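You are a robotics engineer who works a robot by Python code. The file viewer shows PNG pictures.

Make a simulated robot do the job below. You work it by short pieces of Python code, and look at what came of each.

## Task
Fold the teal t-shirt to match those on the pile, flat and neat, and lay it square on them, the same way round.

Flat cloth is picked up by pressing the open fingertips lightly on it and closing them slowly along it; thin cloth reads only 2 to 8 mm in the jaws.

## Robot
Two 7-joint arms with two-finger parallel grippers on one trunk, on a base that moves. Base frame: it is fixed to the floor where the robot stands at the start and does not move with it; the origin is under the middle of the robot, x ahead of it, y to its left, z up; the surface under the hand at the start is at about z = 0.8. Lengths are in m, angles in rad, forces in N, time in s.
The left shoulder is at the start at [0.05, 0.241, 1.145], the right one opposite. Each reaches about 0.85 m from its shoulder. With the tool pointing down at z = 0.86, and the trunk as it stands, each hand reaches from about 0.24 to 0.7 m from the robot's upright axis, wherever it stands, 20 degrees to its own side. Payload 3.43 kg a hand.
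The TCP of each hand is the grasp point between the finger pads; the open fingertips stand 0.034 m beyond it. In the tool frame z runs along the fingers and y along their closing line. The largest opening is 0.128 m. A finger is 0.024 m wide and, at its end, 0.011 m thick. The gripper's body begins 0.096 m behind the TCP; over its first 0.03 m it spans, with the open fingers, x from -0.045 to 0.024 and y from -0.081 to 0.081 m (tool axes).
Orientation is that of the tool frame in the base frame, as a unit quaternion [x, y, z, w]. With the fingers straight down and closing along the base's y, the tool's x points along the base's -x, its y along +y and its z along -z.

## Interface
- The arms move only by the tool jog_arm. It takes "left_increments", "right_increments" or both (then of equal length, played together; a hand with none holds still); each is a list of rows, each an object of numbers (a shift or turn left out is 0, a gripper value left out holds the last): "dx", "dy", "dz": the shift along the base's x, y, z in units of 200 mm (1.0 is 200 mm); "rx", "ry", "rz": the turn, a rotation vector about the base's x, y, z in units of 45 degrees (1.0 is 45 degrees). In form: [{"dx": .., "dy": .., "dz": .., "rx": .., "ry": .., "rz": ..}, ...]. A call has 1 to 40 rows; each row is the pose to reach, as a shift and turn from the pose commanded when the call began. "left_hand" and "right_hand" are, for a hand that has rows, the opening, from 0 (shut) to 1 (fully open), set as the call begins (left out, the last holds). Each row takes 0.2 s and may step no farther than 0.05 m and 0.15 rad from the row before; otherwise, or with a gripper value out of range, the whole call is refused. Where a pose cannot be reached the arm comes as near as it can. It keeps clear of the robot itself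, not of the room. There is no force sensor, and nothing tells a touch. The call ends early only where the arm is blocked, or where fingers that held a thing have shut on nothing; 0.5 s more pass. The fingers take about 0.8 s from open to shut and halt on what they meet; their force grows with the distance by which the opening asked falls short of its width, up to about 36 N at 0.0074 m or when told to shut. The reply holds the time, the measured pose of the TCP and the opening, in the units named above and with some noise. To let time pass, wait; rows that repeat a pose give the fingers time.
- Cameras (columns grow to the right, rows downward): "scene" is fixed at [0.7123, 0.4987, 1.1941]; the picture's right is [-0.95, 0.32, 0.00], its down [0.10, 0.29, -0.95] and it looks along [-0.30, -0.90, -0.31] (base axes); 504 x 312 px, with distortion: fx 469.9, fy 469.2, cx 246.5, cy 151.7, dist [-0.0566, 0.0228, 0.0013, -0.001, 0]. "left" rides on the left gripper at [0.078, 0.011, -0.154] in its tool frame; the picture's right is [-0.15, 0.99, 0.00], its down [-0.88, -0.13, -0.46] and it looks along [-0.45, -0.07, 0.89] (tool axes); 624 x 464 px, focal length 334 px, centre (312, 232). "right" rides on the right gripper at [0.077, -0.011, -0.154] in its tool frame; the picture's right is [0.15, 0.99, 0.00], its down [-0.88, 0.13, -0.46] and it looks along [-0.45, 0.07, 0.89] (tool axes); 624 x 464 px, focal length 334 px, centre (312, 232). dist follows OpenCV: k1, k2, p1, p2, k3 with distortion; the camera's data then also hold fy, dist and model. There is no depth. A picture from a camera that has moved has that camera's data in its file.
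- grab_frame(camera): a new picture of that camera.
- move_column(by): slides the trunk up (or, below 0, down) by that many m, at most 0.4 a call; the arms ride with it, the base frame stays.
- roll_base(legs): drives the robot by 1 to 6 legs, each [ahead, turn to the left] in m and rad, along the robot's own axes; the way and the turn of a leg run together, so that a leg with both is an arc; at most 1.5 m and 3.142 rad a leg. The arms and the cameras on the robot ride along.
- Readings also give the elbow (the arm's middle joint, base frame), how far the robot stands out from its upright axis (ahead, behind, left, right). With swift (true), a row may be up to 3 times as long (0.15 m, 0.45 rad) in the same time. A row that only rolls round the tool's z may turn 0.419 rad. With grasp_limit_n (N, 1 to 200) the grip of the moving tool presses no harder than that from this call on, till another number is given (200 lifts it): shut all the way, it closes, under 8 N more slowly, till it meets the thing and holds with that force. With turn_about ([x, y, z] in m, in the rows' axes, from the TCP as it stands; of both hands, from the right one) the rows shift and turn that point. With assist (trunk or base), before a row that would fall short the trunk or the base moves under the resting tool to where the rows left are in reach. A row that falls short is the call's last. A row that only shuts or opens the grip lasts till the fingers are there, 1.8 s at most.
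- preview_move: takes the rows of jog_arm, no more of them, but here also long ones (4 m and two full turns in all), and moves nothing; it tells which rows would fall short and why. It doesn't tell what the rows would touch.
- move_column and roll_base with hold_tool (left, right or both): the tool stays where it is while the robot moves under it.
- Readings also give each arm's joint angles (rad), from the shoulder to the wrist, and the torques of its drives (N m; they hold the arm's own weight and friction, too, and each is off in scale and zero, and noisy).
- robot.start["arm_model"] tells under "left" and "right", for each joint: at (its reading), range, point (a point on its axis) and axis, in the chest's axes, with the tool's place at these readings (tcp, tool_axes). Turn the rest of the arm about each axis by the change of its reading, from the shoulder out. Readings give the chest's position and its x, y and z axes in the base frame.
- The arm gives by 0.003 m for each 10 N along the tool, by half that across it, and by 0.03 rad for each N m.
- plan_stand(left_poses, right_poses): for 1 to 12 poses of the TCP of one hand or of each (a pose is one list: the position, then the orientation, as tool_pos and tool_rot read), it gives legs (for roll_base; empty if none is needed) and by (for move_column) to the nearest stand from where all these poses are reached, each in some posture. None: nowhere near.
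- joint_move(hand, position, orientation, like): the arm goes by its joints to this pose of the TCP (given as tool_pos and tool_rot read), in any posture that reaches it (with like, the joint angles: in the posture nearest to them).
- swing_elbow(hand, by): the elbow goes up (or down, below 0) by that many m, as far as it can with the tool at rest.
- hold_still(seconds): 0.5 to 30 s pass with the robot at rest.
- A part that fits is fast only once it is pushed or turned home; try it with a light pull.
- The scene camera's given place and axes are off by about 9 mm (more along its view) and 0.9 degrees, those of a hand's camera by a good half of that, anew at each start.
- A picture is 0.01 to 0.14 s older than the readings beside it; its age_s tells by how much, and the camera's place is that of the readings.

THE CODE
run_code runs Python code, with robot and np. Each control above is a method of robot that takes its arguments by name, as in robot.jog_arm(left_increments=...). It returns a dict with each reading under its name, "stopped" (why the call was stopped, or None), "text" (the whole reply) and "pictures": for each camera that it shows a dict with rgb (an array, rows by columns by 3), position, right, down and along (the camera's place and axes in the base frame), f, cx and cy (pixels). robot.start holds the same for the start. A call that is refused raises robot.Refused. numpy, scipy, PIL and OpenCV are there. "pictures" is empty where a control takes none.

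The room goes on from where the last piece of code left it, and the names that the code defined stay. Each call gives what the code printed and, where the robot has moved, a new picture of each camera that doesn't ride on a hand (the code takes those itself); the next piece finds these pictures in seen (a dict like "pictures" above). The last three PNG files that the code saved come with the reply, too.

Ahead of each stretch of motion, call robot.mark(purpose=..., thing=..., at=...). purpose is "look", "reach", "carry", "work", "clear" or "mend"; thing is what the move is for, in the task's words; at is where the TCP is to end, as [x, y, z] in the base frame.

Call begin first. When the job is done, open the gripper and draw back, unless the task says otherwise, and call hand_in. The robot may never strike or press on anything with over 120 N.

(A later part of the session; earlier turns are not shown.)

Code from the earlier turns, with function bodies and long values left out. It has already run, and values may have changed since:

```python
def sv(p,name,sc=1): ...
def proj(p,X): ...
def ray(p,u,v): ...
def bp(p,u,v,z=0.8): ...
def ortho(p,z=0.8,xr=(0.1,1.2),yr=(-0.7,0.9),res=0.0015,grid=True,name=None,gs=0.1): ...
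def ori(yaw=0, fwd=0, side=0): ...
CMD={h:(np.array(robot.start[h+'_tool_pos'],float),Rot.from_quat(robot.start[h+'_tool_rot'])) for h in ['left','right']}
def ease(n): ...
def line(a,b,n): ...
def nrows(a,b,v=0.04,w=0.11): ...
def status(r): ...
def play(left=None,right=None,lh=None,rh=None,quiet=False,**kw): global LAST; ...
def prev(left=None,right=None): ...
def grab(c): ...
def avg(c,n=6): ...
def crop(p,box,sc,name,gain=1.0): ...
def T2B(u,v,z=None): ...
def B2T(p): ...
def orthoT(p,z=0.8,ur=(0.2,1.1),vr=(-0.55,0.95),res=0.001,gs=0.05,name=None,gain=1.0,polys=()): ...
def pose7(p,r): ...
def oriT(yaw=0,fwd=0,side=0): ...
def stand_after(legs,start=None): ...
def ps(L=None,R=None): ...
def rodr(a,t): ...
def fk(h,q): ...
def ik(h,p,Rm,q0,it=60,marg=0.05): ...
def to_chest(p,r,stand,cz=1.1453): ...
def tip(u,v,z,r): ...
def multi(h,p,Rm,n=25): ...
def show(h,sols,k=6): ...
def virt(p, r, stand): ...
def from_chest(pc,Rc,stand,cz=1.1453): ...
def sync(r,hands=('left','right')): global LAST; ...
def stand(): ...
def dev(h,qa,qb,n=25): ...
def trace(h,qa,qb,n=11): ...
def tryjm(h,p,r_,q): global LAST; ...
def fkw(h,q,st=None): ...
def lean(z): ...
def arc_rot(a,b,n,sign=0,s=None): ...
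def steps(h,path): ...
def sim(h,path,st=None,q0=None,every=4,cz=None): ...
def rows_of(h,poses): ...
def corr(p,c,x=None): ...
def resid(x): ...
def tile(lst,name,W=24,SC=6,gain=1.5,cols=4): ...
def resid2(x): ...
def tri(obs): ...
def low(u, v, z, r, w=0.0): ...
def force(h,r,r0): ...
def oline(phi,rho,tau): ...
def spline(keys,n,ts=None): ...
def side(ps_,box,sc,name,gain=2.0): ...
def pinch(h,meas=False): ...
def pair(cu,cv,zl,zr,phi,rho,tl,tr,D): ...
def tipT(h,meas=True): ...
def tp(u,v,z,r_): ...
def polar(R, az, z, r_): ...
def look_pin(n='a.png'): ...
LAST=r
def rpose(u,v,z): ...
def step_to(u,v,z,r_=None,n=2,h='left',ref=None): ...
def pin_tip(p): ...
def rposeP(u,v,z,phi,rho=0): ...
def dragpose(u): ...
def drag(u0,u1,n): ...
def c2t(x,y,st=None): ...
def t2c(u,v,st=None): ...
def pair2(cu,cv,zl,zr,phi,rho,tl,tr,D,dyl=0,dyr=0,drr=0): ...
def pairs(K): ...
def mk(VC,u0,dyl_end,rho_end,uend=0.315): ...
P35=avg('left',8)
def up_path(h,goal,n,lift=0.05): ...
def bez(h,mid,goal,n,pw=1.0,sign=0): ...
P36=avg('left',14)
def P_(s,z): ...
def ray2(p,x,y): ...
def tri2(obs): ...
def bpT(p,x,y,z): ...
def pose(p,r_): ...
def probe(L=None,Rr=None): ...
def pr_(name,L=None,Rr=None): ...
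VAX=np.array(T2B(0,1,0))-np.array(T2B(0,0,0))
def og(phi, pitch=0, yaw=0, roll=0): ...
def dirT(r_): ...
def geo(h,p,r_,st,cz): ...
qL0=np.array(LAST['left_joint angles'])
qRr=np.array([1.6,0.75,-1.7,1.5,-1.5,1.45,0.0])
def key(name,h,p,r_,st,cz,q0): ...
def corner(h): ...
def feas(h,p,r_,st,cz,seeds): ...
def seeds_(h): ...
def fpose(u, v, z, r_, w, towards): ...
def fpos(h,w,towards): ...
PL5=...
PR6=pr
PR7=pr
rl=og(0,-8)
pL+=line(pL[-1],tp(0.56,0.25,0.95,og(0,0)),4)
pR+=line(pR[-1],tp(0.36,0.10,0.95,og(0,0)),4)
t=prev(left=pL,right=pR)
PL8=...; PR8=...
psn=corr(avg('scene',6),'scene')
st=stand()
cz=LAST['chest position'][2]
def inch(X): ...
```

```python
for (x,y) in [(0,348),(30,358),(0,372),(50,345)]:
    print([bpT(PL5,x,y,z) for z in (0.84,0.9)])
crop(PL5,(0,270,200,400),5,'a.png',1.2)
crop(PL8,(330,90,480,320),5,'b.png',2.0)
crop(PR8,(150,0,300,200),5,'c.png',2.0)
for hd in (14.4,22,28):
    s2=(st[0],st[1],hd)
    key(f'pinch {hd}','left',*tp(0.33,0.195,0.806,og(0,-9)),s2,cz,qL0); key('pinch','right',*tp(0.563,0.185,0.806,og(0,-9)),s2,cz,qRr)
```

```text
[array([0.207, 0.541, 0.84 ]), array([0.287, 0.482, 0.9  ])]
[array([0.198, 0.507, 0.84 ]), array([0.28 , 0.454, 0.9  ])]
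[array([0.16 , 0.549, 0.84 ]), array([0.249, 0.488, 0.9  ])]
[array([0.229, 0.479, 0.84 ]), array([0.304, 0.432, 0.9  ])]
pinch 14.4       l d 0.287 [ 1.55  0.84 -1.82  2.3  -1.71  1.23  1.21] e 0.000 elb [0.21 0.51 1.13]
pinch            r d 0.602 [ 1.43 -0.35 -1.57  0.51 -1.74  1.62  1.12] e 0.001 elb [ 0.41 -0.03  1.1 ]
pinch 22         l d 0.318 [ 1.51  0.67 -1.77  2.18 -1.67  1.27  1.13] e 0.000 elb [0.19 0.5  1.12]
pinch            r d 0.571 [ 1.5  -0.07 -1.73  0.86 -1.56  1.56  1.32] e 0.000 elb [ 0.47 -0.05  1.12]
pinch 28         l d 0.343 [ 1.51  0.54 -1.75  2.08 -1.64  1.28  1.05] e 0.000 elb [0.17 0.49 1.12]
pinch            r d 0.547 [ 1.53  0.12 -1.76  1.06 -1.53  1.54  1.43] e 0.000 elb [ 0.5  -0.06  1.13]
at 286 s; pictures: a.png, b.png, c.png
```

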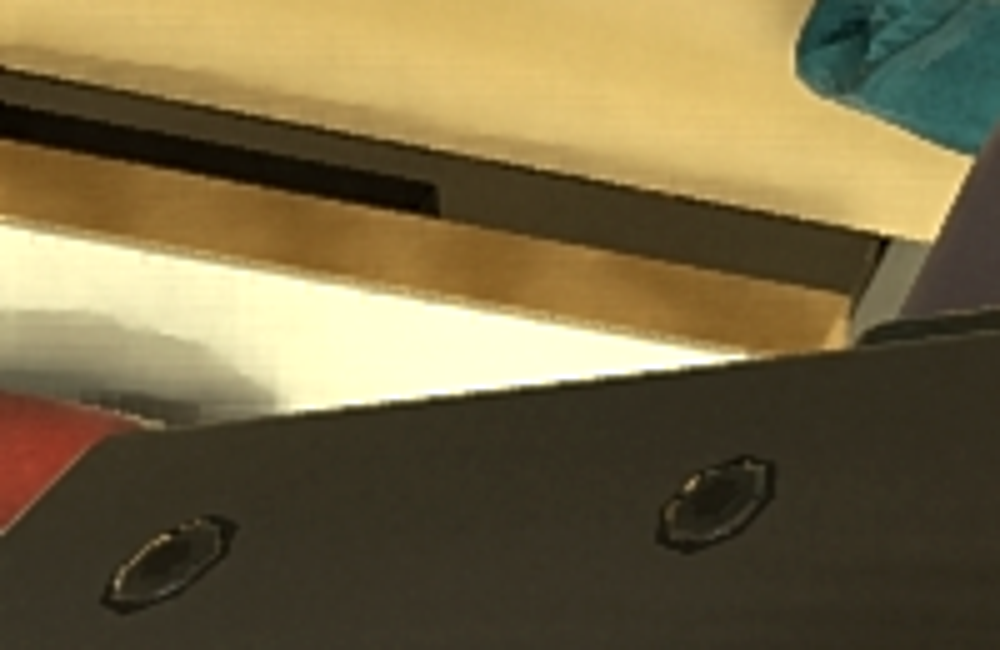

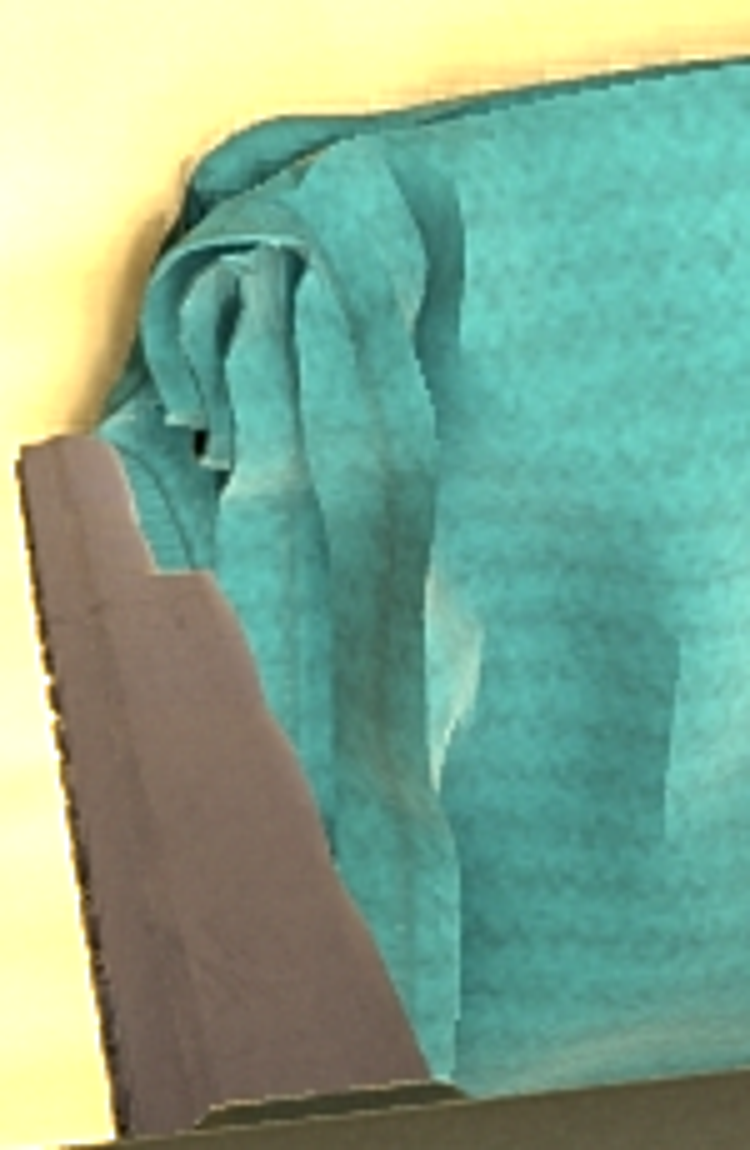

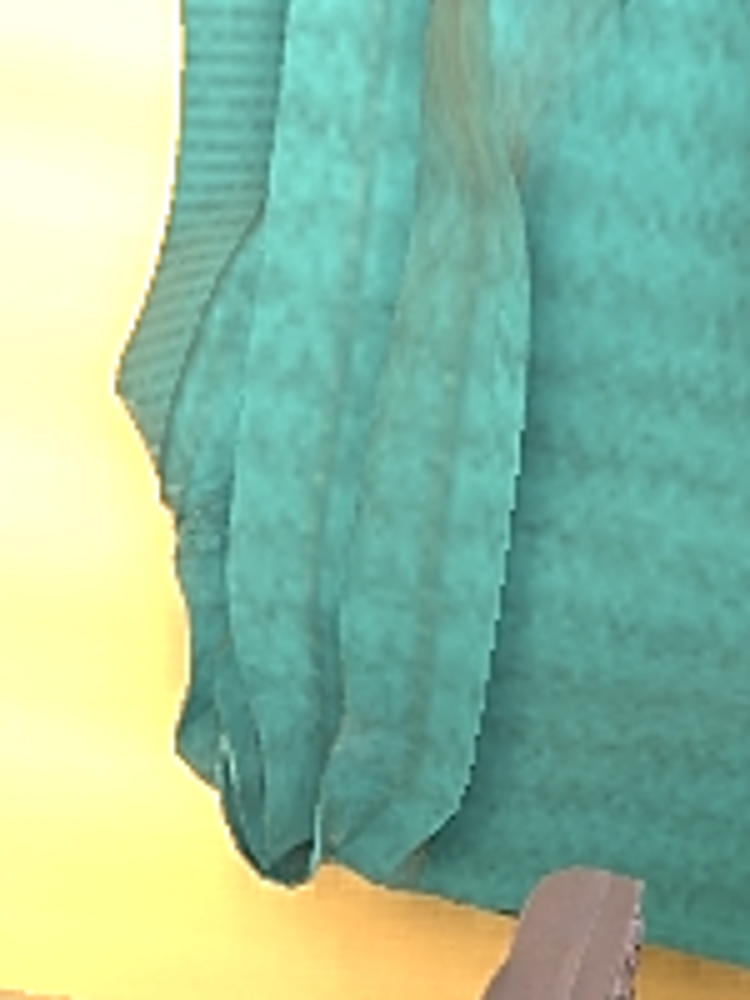

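```python
print(B2T(PL8['position']),B2T(PR8['position']))
# band's free edge in each view
eR=[(150+528/5,300/5),(150+520/5,450/5),(150+495/5,630/5),(150+468/5,800/5),(150+522/5,180/5)]
eL=[(330+440/5,90+800/5),(330+458/5,90+860/5),(330+460/5,90+980/5),(330+457/5,90+1080/5),(330+428/5,90+600/5),(330+438/5,90+420/5),(330+425/5,90+270/5)]
for z in (0.815,0.825,0.835,0.845):
    print(z,'R',[tuple(map(float,bpT(PR8,x,y,z)[:2])) for x,y in eR]); print('      L',[tuple(map(float,bpT(PL8,x,y,z)[:2])) for x,y in eL])
orthoT(PR8,z=0.815,ur=(0.27,0.47),vr=(-0.15,0.28),res=0.0004,gs=0.05,name='or.png',gain=1.7)
```

```text
[0.63279012 0.23600757 1.13799297] [0.43138508 0.10575432 1.12577054]
0.815 R [(0.423, 0.154), (0.4, 0.154), (0.37, 0.156), (0.338, 0.159), (0.44, 0.156)]
      L [(0.43, 0.149), (0.414, 0.145), (0.38, 0.145), (0.35, 0.146), (0.479, 0.151), (0.518, 0.148), (0.549, 0.15)]
0.825 R [(0.424, 0.152), (0.401, 0.152), (0.372, 0.154), (0.341, 0.157), (0.44, 0.155)]
      L [(0.437, 0.152), (0.421, 0.148), (0.388, 0.148), (0.359, 0.149), (0.484, 0.153), (0.522, 0.151), (0.551, 0.153)]
0.835 R [(0.424, 0.151), (0.402, 0.151), (0.374, 0.153), (0.344, 0.156), (0.44, 0.153)]
      L [(0.443, 0.154), (0.427, 0.151), (0.396, 0.15), (0.368, 0.151), (0.489, 0.156), (0.526, 0.154), (0.554, 0.156)]
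0.845 R [(0.424, 0.149), (0.403, 0.149), (0.376, 0.151), (0.347, 0.154), (0.439, 0.151)]
      L [(0.449, 0.157), (0.434, 0.154), (0.404, 0.153), (0.376, 0.154), (0.494, 0.159), (0.529, 0.156), (0.556, 0.158)]
at 286 s; pictures: or.png
```

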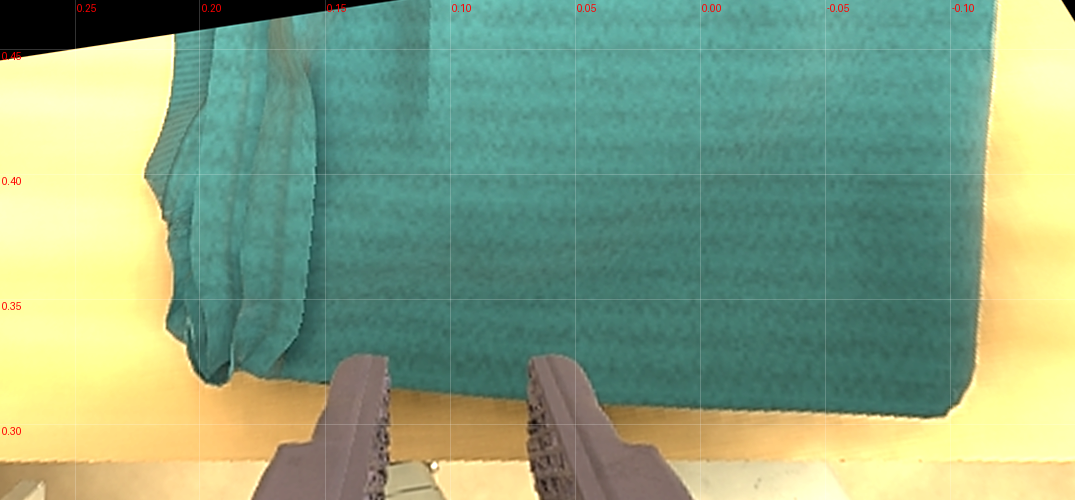

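```python
robot.mark(purpose='look',thing='things on the side counter, where the left elbow will pass',at=[float(x) for x in tip(0.36,0.34,1.04,og(0,5,0,-28))])
pL=line(CMD['left'],tp(0.36,0.34,1.04,og(0,5,0,-28)),9); pR=line(CMD['right'],tp(0.57,0.03,0.93,og(-14,-5)),9)
t=prev(left=pL,right=pR); print(t,steps('left',pL),steps('right',pR))
sim('left',pL,every=2)
```

```text
every row is in reach (np.float64(0.031), 0.069) (np.float64(0.031), 0.036)
l 0 [ 1.68  0.41 -1.48  1.3  -1.49  1.76  0.65] e 0.000 elb [0.34 0.35 0.03] wr [0.54 0.13 0.08]
l 2 [ 1.71  0.48 -1.47  1.37 -1.41  1.89  0.68] e 0.000 elb [0.33 0.37 0.04] wr [0.53 0.15 0.1 ]
l 4 [ 1.84  0.56 -1.6   1.44 -1.22  1.96  0.69] e 0.000 elb [0.31 0.39 0.07] wr [0.51 0.17 0.12]
l 6 [ 2.05  0.61 -1.87  1.51 -1.01  1.96  0.65] e 0.000 elb [0.29 0.4  0.12] wr [0.5  0.19 0.13]
l 8 [ 2.2   0.62 -2.07  1.56 -0.88  1.96  0.59] e 0.000 elb [0.27 0.41 0.15] wr [0.49 0.21 0.13]
at 286 s; pictures: scene
```

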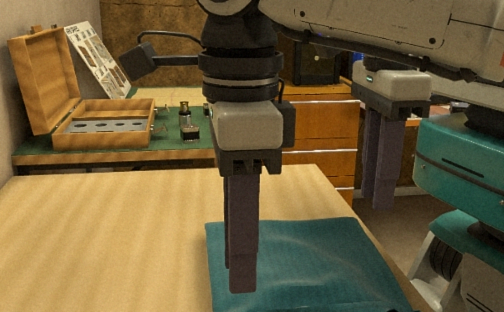

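```python
r=play(left=pL,right=pR,lh=0.05/0.128,rh=0.05/0.128)
pl=corr(avg('left',6),'left'); PL9=pl; pr=corr(avg('right',6),'right'); PR9=pr
sv(pl,'l.png',1.5); print(B2T(pl['position']))
orthoT(pr,z=0.815,ur=(0.27,0.64),vr=(-0.17,0.28),res=0.0005,gs=0.05,name='or.png',gain=1.5)
```

```text
t 288.4 stopped None
left [0.4328 0.2596 1.0705] err [-0.0006  0.0002  0.0006] rot err 0.004 w 0.0502 q [2.203, 0.63, -2.054, 1.566, -0.883, 1.962, 0.595]
right [ 0.5657 -0.077   0.9632] err [-0.0001 -0.0006 -0.0007] rot err 0.004 w 0.0505 q [1.716, 0.339, -1.602, 1.415, -1.457, 1.696, 1.567]
[0.51135506 0.31366186 1.17080697]
at 288 s; pictures: scene, l.png, or.png
```

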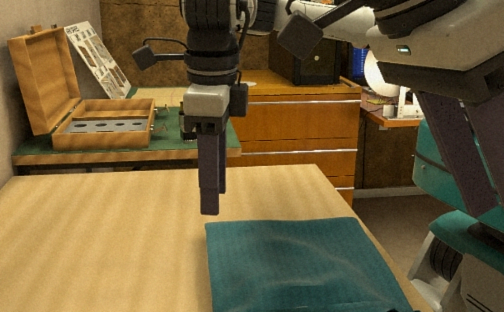

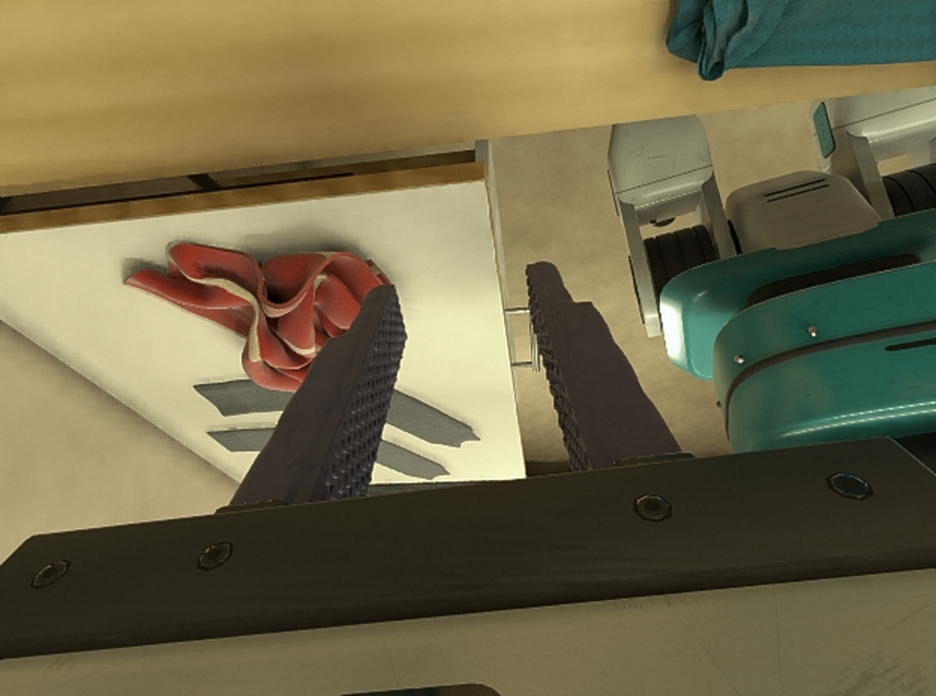

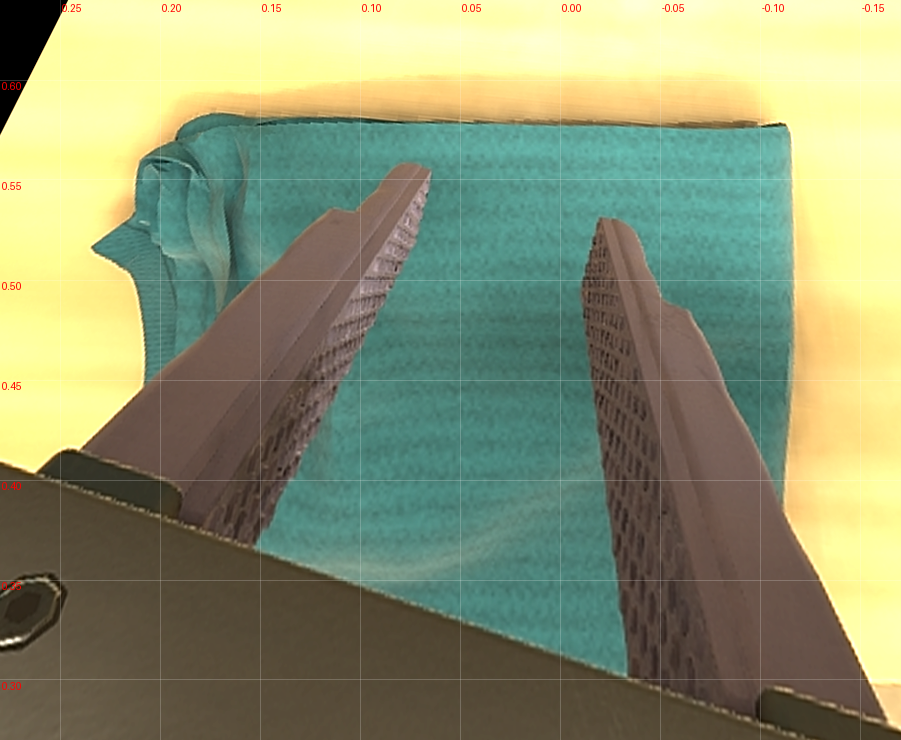

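```python
rc=og(0,-9)
LC=(0.335,0.190); RC=(0.562,0.185)
robot.mark(purpose='reach',thing='teal t-shirt, both shoulder corners with the hem',at=[float(x) for x in tip(*LC,0.806,rc)])
r=robot.roll_base(legs=[[0.0,float(np.radians(13.5))]]); sync(r); print(r['stopped'],stand(),tipT('left'),tipT('right'))
pL=bez('left',tip(0.33,0.22,1.0,rc),tp(*LC,0.865,rc),10); pR=line(CMD['right'],tp(*RC,0.865,rc),10)
t=prev(left=pL,right=pR); print(t,steps('left',pL),steps('right',pR))
if t.startswith('every row'):
    r=play(left=pL,right=pR,lh=0.054/0.128,rh=0.054/0.128); REF=r
    pl=corr(avg('left',6),'left'); pr=corr(avg('right',6),'right'); PL10=pl; PR10=pr
    orthoT(pl,z=0.808,ur=(0.27,0.45),vr=(0.10,0.28),res=0.00022,gs=0.02,name='ol.png',gain=1.6)
    orthoT(pr,z=0.808,ur=(0.45,0.63),vr=(0.10,0.28),res=0.00022,gs=0.02,name='or.png',gain=1.6)
```

```text
None [ 6.34639357e-02 -3.65771266e-03  2.78276594e+01] [0.27190457 0.39990723 1.03989262] [0.54799976 0.14715186 0.92993412]
every row is in reach (np.float64(0.035), 0.073) (np.float64(0.01), 0.009)
t 292.3 stopped None
left [0.3654 0.1272 0.8985] err [-0.0007 -0.0006 -0.0001] rot err 0.002 w 0.0543 q [1.986, 0.438, -2.035, 2.094, -1.269, 1.019, 0.993]
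right [0.588  0.0791 0.8988] err [ 0.     -0.0005  0.0002] rot err 0.003 w 0.0543 q [1.609, 0.131, -1.674, 1.096, -1.515, 1.658, 1.443]
at 292 s; pictures: scene, ol.png, or.png
```

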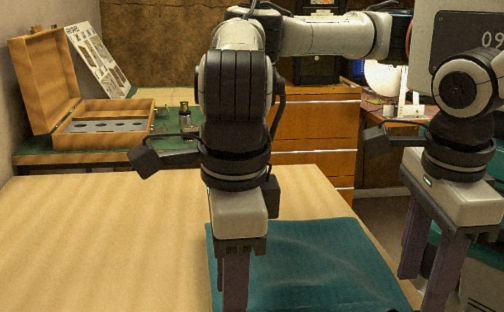

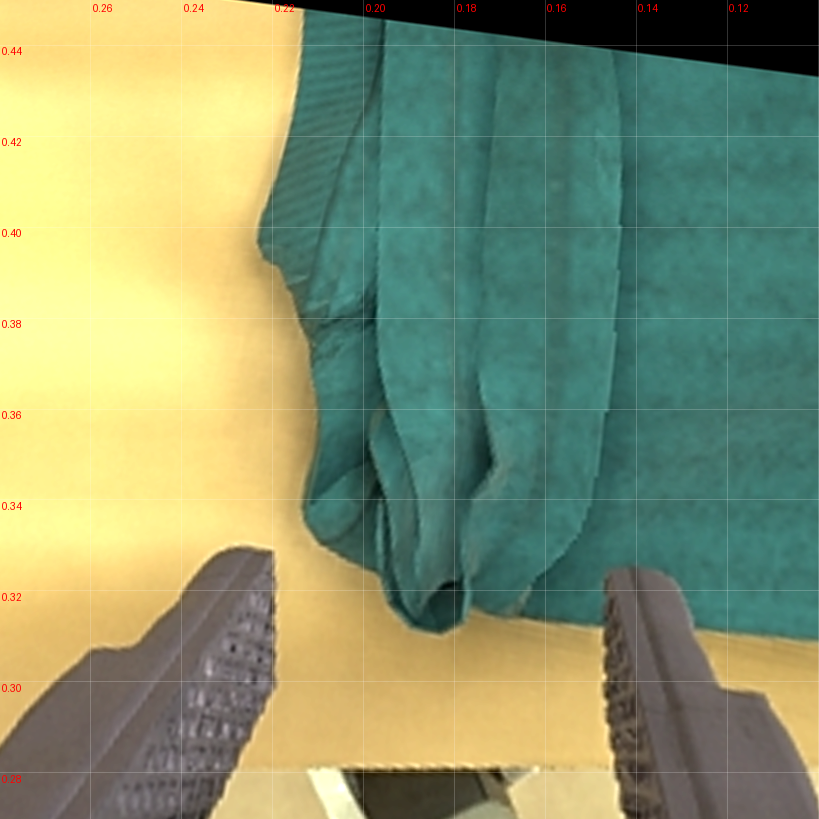

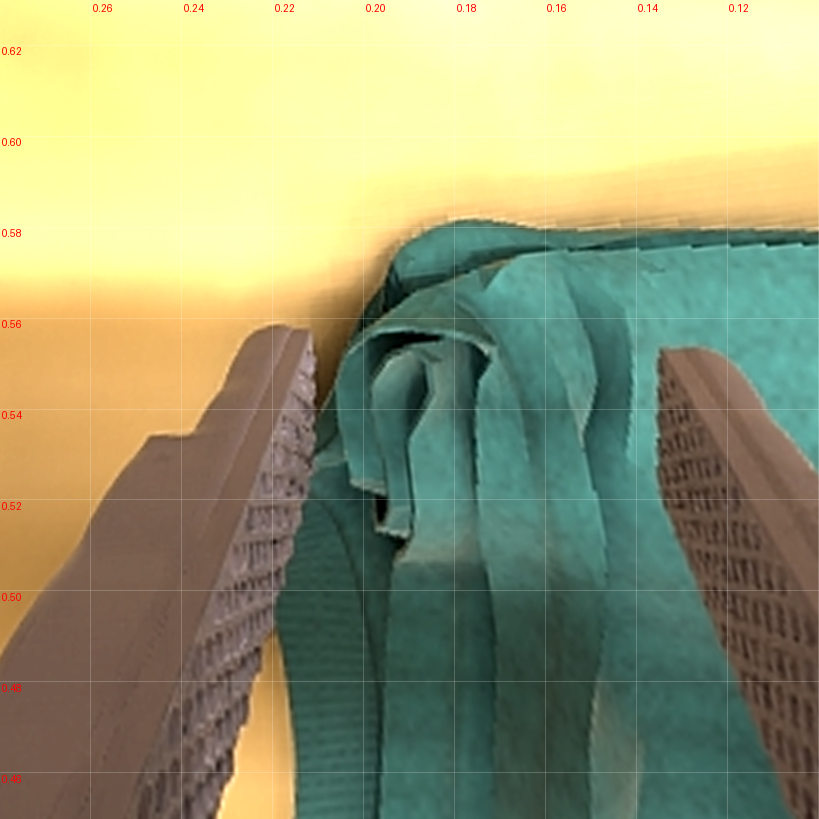

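```python
LC=(0.336,0.191); RC=(0.562,0.185)
zs=(0.852,0.838,0.826,0.817,0.811,0.808,0.8062)
r=play(left=[tp(*LC,z,rc) for z in zs],right=[tp(*RC,z,rc) for z in zs]); print(tipT('left'),tipT('right'),force('left',r,REF),force('right',r,REF))
pl=corr(avg('left',4),'left'); pr=corr(avg('right',4),'right')
crop(pl,(200,100,440,300),4,'l.png',1.6); crop(pr,(200,100,440,300),4,'r.png',1.6)
```

```text
t 294.1 stopped None
left [0.3674 0.1284 0.8407] err [ 0.0001 -0.0002  0.0009] rot err 0.006 w 0.0543 q [1.871, 0.4, -2.124, 2.063, -1.419, 0.923, 1.035]
right [0.5877 0.0797 0.8407] err [-0.0003  0.0001  0.0009] rot err 0.004 w 0.0543 q [1.515, 0.115, -1.717, 1.065, -1.569, 1.566, 1.438]
[0.33613928 0.19062695 0.80715063] [0.56180606 0.18500306 0.80712711] [ 2.2 -0.2 -1.2] [ 0.6 -1.1  2.6]
at 294 s; pictures: scene, l.png, r.png
```

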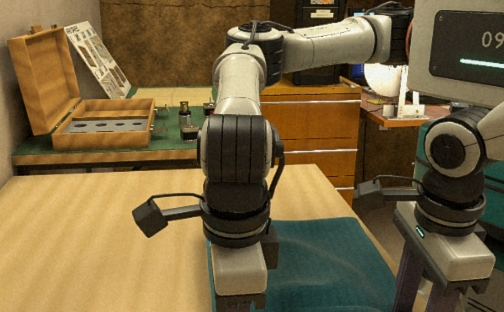

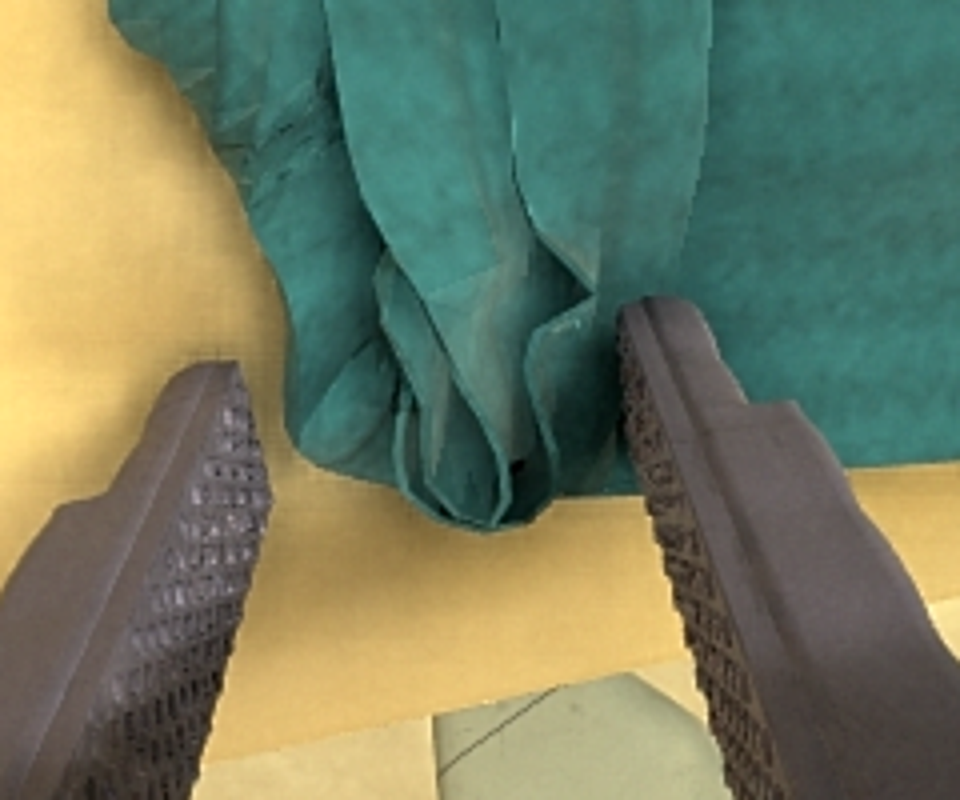

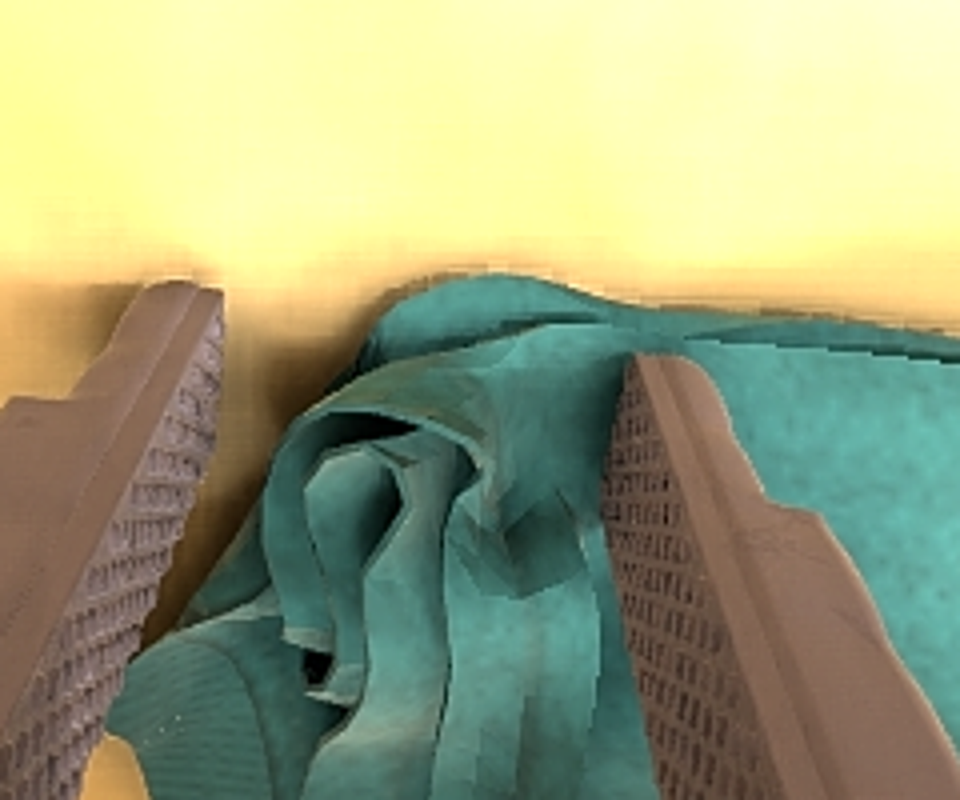

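```python
fiL=fpos('left',0.054,-VAX); fiR=fpos('right',0.054,-VAX); print(fiL,fiR)
def closing(w0,w1,t0,t1,z,n=5,lead=1):
    pL=[];pR=[]
    for i in range(n+lead):
        s=max(0,(i+1-lead)/n); w=w0+(w1-w0)*s; r_=og(0,-(t0+(t1-t0)*s))
        pL.append(fpose(fiL[0],fiL[1],z,r_,w,-VAX)); pR.append(fpose(fiR[0],fiR[1],z,r_,w,-VAX))
    return pL,pR
pL,pR=closing(0.054,0.034,9,11.3,0.8095,n=6)
r=play(left=pL,right=pR,lh=0.034/0.128,rh=0.034/0.128,grasp_limit_n=7.5)
print(tipT('left'),tipT('right'))
pl=corr(avg('left',4),'left'); pr=corr(avg('right',4),'right')
crop(pl,(200,100,440,300),4,'l.png',1.6); crop(pr,(200,100,440,300),4,'r.png',1.6)
```

```text
[0.336      0.15890013 0.81128412] [0.562      0.15290013 0.81128412]
t 297.9 stopped None
left [0.3664 0.1205 0.8407] err [0.0008 0.0004 0.0012] rot err 0.004 w 0.034 q [1.854, 0.405, -2.108, 2.058, -1.41, 0.909, 1.023]
right [0.5865 0.0716 0.8408] err [0.0002 0.0005 0.0013] rot err 0.005 w 0.0332 q [1.517, 0.108, -1.728, 1.047, -1.562, 1.6, 1.426]
[0.33670799 0.18160708 0.80734506] [0.56197321 0.17545763 0.80747413]
at 298 s; pictures: scene, l.png, r.png
```

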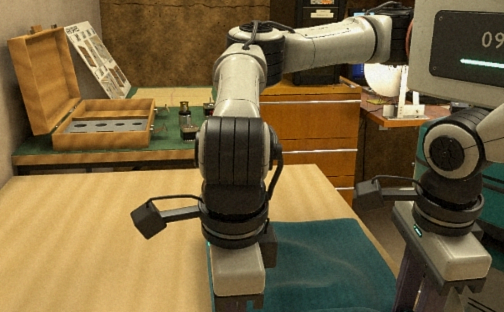

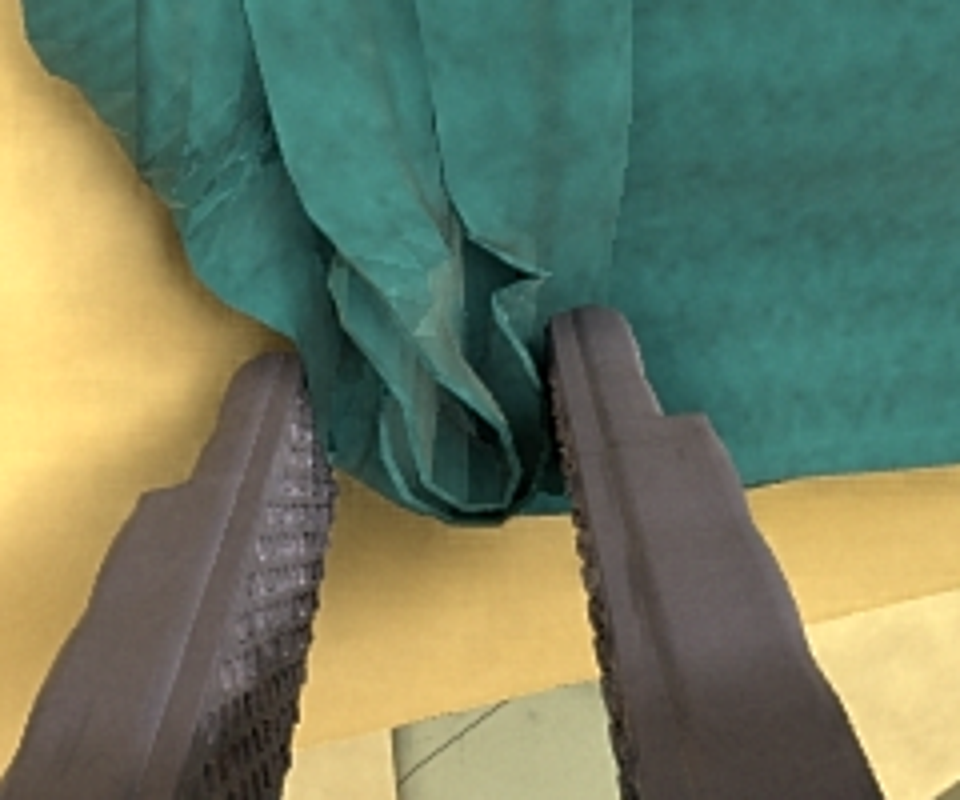

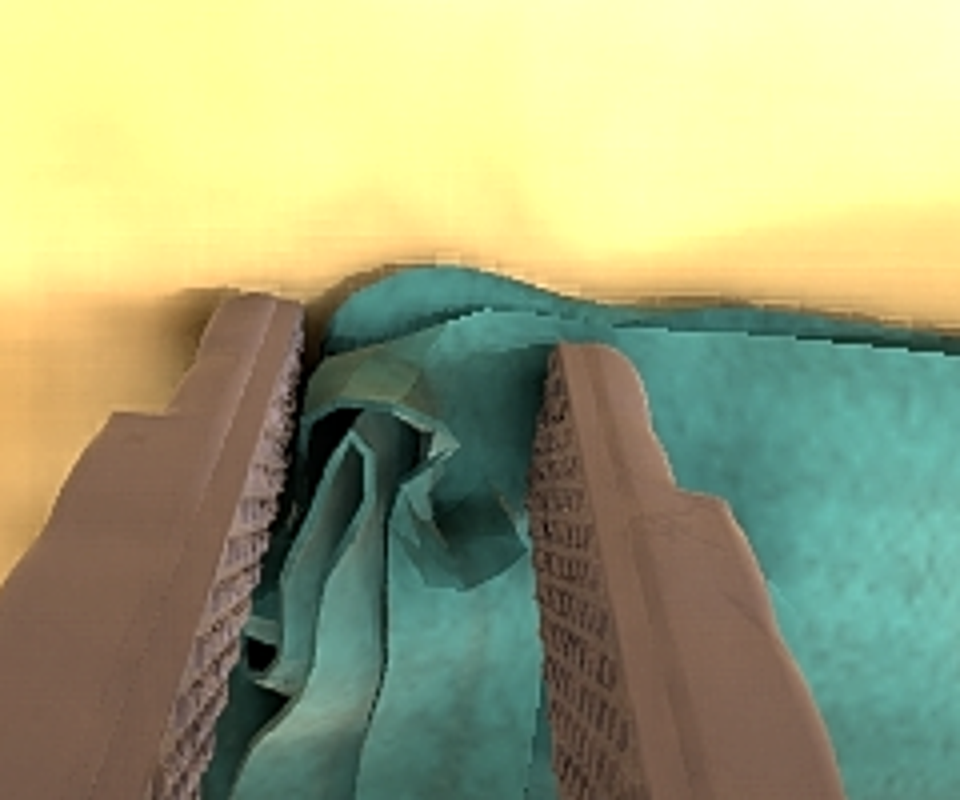

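```python
pL,pR=closing(0.034,0.013,11.3,15,0.8098,n=7)
r=play(left=pL,right=pR,lh=0,rh=0,grasp_limit_n=7.5)
print(tipT('left'),tipT('right'))
pl=corr(avg('left',4),'left'); pr=corr(avg('right',4),'right')
crop(pl,(200,100,440,300),4,'l.png',1.6); crop(pr,(200,100,440,300),4,'r.png',1.6)
```

```text
t 302.4 stopped None
left [0.3641 0.1127 0.8424] err [0.0001 0.0008 0.0014] rot err 0.008 w 0.0103 q [1.829, 0.435, -2.091, 2.063, -1.395, 0.881, 0.995]
right [0.5846 0.0638 0.8436] err [-0.0001  0.0009  0.0026] rot err 0.005 w 0.0116 q [1.522, 0.086, -1.742, 1.014, -1.555, 1.651, 1.417]
[0.33606492 0.17150902 0.80950442] [0.56157352 0.16549149 0.81072769]
at 302 s; pictures: scene, l.png, r.png
```

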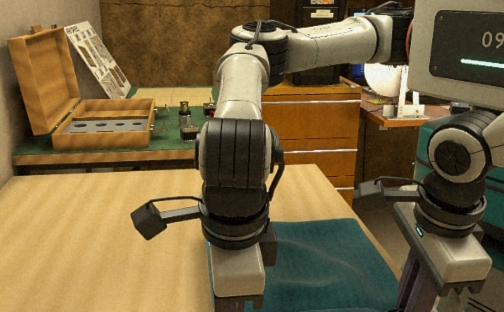

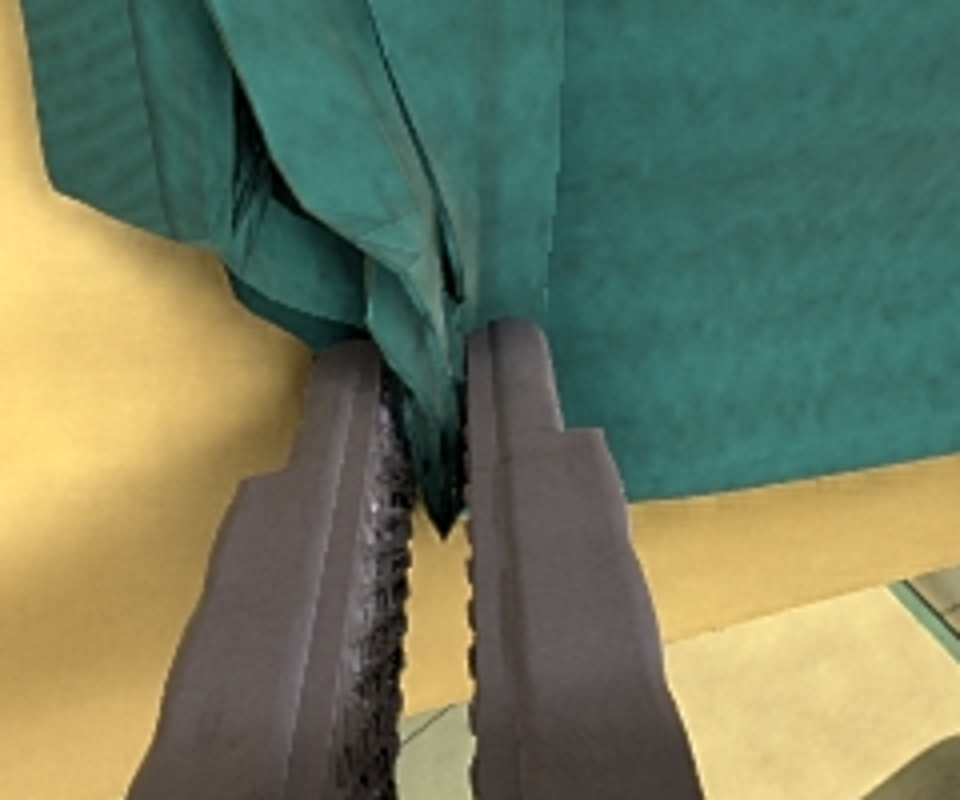

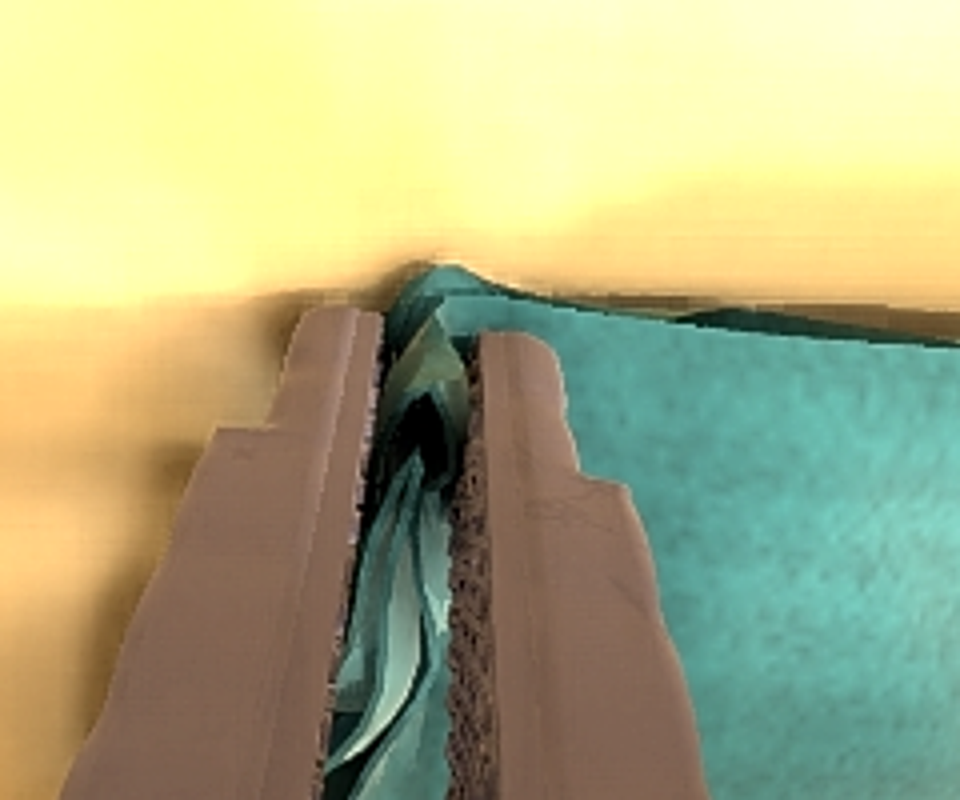

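```python
robot.mark(purpose='carry',thing='folded teal t-shirt onto the pile',at=[float(x) for x in tip(0.585,0.475,0.865,og(0,50,-30))])
l0=tipT('left',False); q0=tipT('right',False); print(l0,q0)
K=[(0,0.006,-15),(-0.001,0.016,-14),(-0.003,0.032,-11),(-0.006,0.052,-8)]
r=play(left=[tp(l0[0],l0[1]+dv,l0[2]+dz,og(0,pt)) for dv,dz,pt in K],right=[tp(q0[0],q0[1]+dv,q0[2]+dz,og(0,pt)) for dv,dz,pt in K])
psn=corr(avg('scene',4),'scene'); pl=corr(avg('left',4),'left'); pr=corr(avg('right',4),'right')
crop(pl,(120,20,520,320),2,'l.png',1.6); crop(pr,(120,20,520,320),2,'r.png',1.6); crop(psn,(180,190,470,312),4,'s.png',1.5)
```

```text
[0.336      0.17049124 0.80811768] [0.562      0.16449124 0.80811768]
t 303.8 stopped None
left [0.3618 0.1019 0.894 ] err [-0.0003 -0.0001  0.0002] rot err 0.004 w 0.0076 q [1.972, 0.346, -2.018, 2.087, -1.3, 1.007, 1.089]
right [0.5829 0.0533 0.8943] err [0.0001 0.0003 0.0005] rot err 0.002 w 0.0081 q [1.602, 0.243, -1.672, 1.246, -1.525, 1.634, 1.485]
at 304 s; pictures: scene, l.png, r.png, s.png
```

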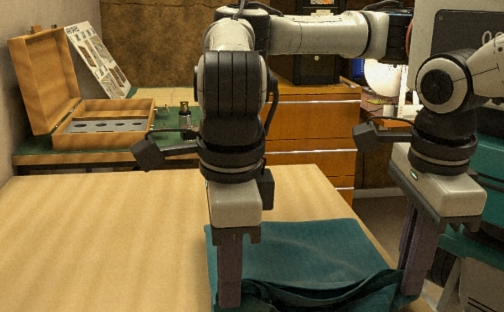

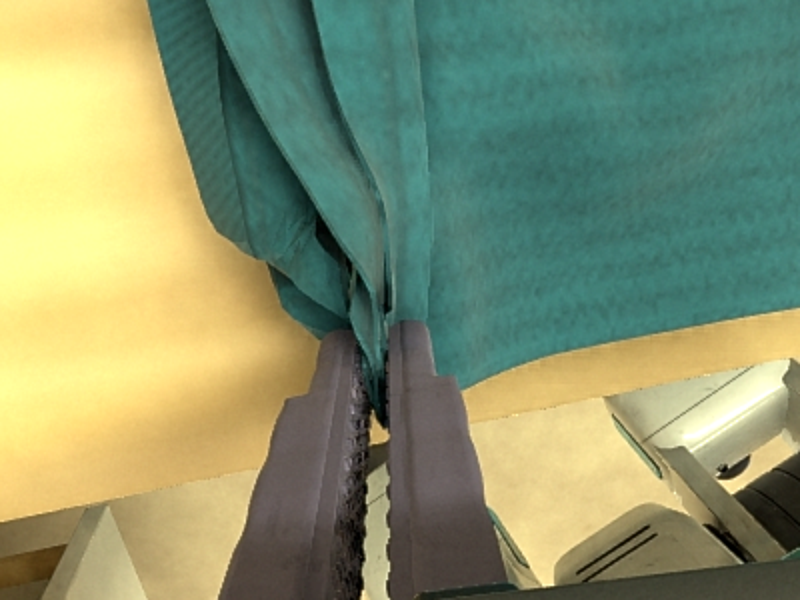

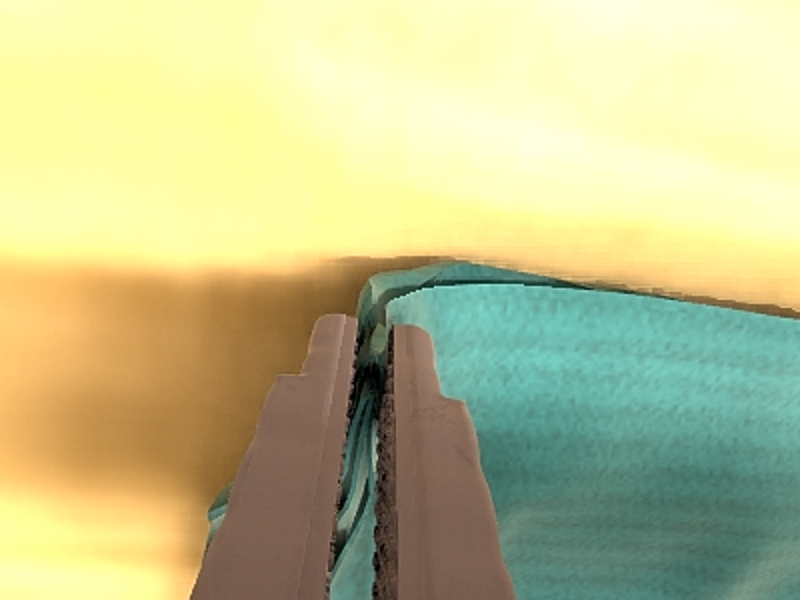

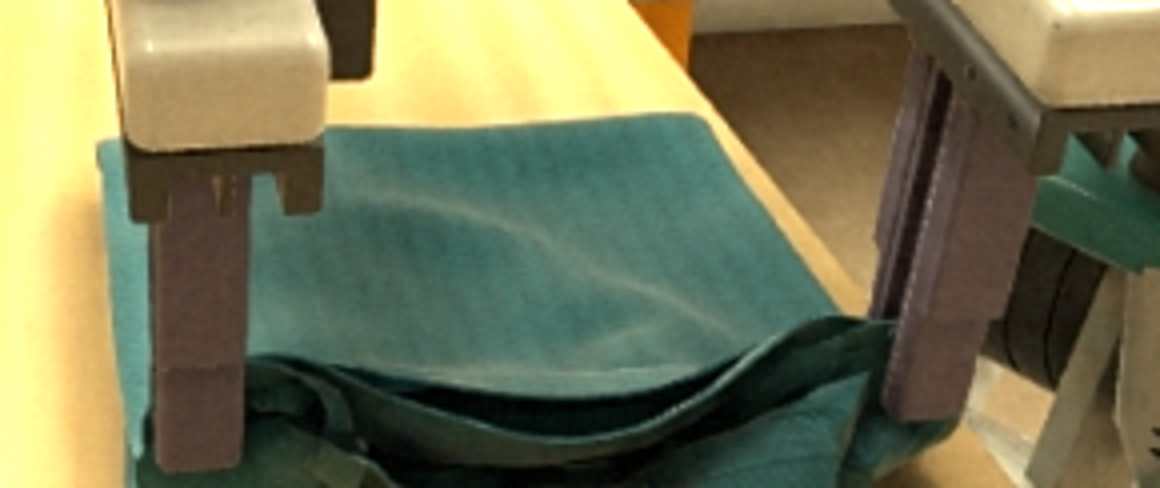

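```python
l0=tipT('left',False); q0=tipT('right',False)
K=np.array([[0,0,0,-8],[0.004,-0.025,0.07,2],[0.007,-0.06,0.16,16],[0.007,-0.075,0.23,28]])
n=13; S=spline(K,n)
pL=[tp(l0[0]-du,l0[1]+dv-0.003*du/0.007,l0[2]+dz,og(0,pt)) for du,dv,dz,pt in S]; pR=[tp(q0[0]+du,q0[1]+dv+0.003*du/0.007,q0[2]+dz,og(0,pt)) for du,dv,dz,pt in S]
t=prev(left=pL,right=pR); print(t,steps('left',pL),steps('right',pR))
sim('left',pL,every=4); sim('right',pR,every=4)
```

```text
left hand would fall short: row 12, 13 (row 12: the arm would meet the robot's body; short by 0.012 m and 0.035 rad; no clear posture reaches the last pose from here; it does with the tool turned by [-0.262, 0.052, 0.0] rad about the base axes; with assist the robot looks for a place from which the rows are in reach) (np.float64(0.031), 0.074) (np.float64(0.03), 0.074)
l 0 [ 1.99  0.32 -2.    2.08 -1.28  1.03  1.11] e 0.000 elb [0.33 0.32 0.12] wr [ 0.33  0.05 -0.01]
l 4 [ 2.16  0.15 -1.86  2.01 -1.11  1.23  1.2 ] e 0.000 elb [0.31 0.27 0.17] wr [ 0.3  -0.01  0.06]
l 8 [ 2.38 -0.13 -1.69  1.72 -0.89  1.59  1.21] e 0.000 elb [0.26 0.18 0.22] wr [ 0.24 -0.11  0.15]
l 12 [ 2.49 -0.27 -1.64  1.52 -0.84  1.81  1.16] e 0.000 elb [0.23 0.14 0.23] wr [ 0.22 -0.16  0.19]
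r 0 [ 1.61  0.27 -1.66  1.28 -1.52  1.63  1.49] e 0.000 elb [ 0.35 -0.31  0.01] wr [ 0.53 -0.06 -0.01]
r 4 [ 1.7   0.5  -1.55  1.51 -1.46  1.6   1.51] e 0.000 elb [ 0.33 -0.37  0.04] wr [ 0.5  -0.13  0.06]
r 8 [ 1.78  0.78 -1.38  1.71 -1.33  1.56  1.46] e 0.000 elb [ 0.28 -0.45  0.05] wr [ 0.45 -0.22  0.15]
r 12 [ 1.81  0.9  -1.28  1.74 -1.25  1.52  1.42] e 0.000 elb [ 0.25 -0.47  0.05] wr [ 0.43 -0.27  0.19]
at 304 s; pictures: scene
```

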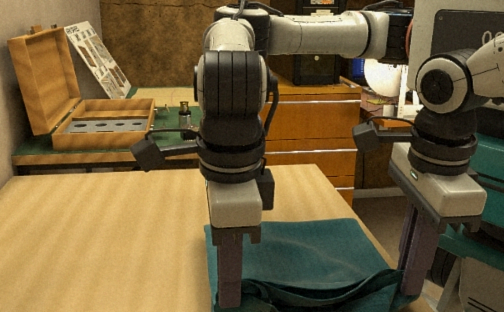

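```python
cz=LAST['chest position'][2]
def solve(h,p,r_,st,cz,q0):
    q,e=ik(h,*to_chest(p,r_,st,cz),np.array(q0),it=100); return q,e
for hd in (60,63,66):
    S2=(0.078,0.148,hd)
    for h,u in (('left',0.586),('right',0.826)):
        out=[]
        for pitch in (65,75,85):
            for yaw in range(-10,-70,-10):
                p,r_=tp(u,0.765,1.125,og(0,pitch,yaw))
                d=geo(h,p,r_,S2,cz)
                if d<0.603: out.append((pitch,yaw,round(float(d),3)))
        print(hd,h,out)
```

```text
60 left [(65, -50, 0.593), (65, -60, 0.591), (75, -40, 0.585), (75, -50, 0.571), (75, -60, 0.569), (85, -30, 0.599), (85, -40, 0.575), (85, -50, 0.561), (85, -60, 0.559)]
60 right [(85, -30, 0.598), (85, -40, 0.596)]
63 left [(75, -40, 0.596), (75, -50, 0.583), (75, -60, 0.582), (85, -40, 0.587), (85, -50, 0.573), (85, -60, 0.571)]
63 right [(75, -30, 0.596), (75, -40, 0.594), (85, -20, 0.599), (85, -30, 0.586), (85, -40, 0.583), (85, -50, 0.593)]
66 left [(75, -50, 0.595), (75, -60, 0.594), (85, -40, 0.598), (85, -50, 0.585), (85, -60, 0.583)]
66 right [(75, -20, 0.598), (75, -30, 0.584), (75, -40, 0.582), (75, -50, 0.591), (85, -20, 0.588), (85, -30, 0.574), (85, -40, 0.571), (85, -50, 0.581), (85, -60, 0.601)]
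at 304 s; pictures: none, as the robot has not moved
```

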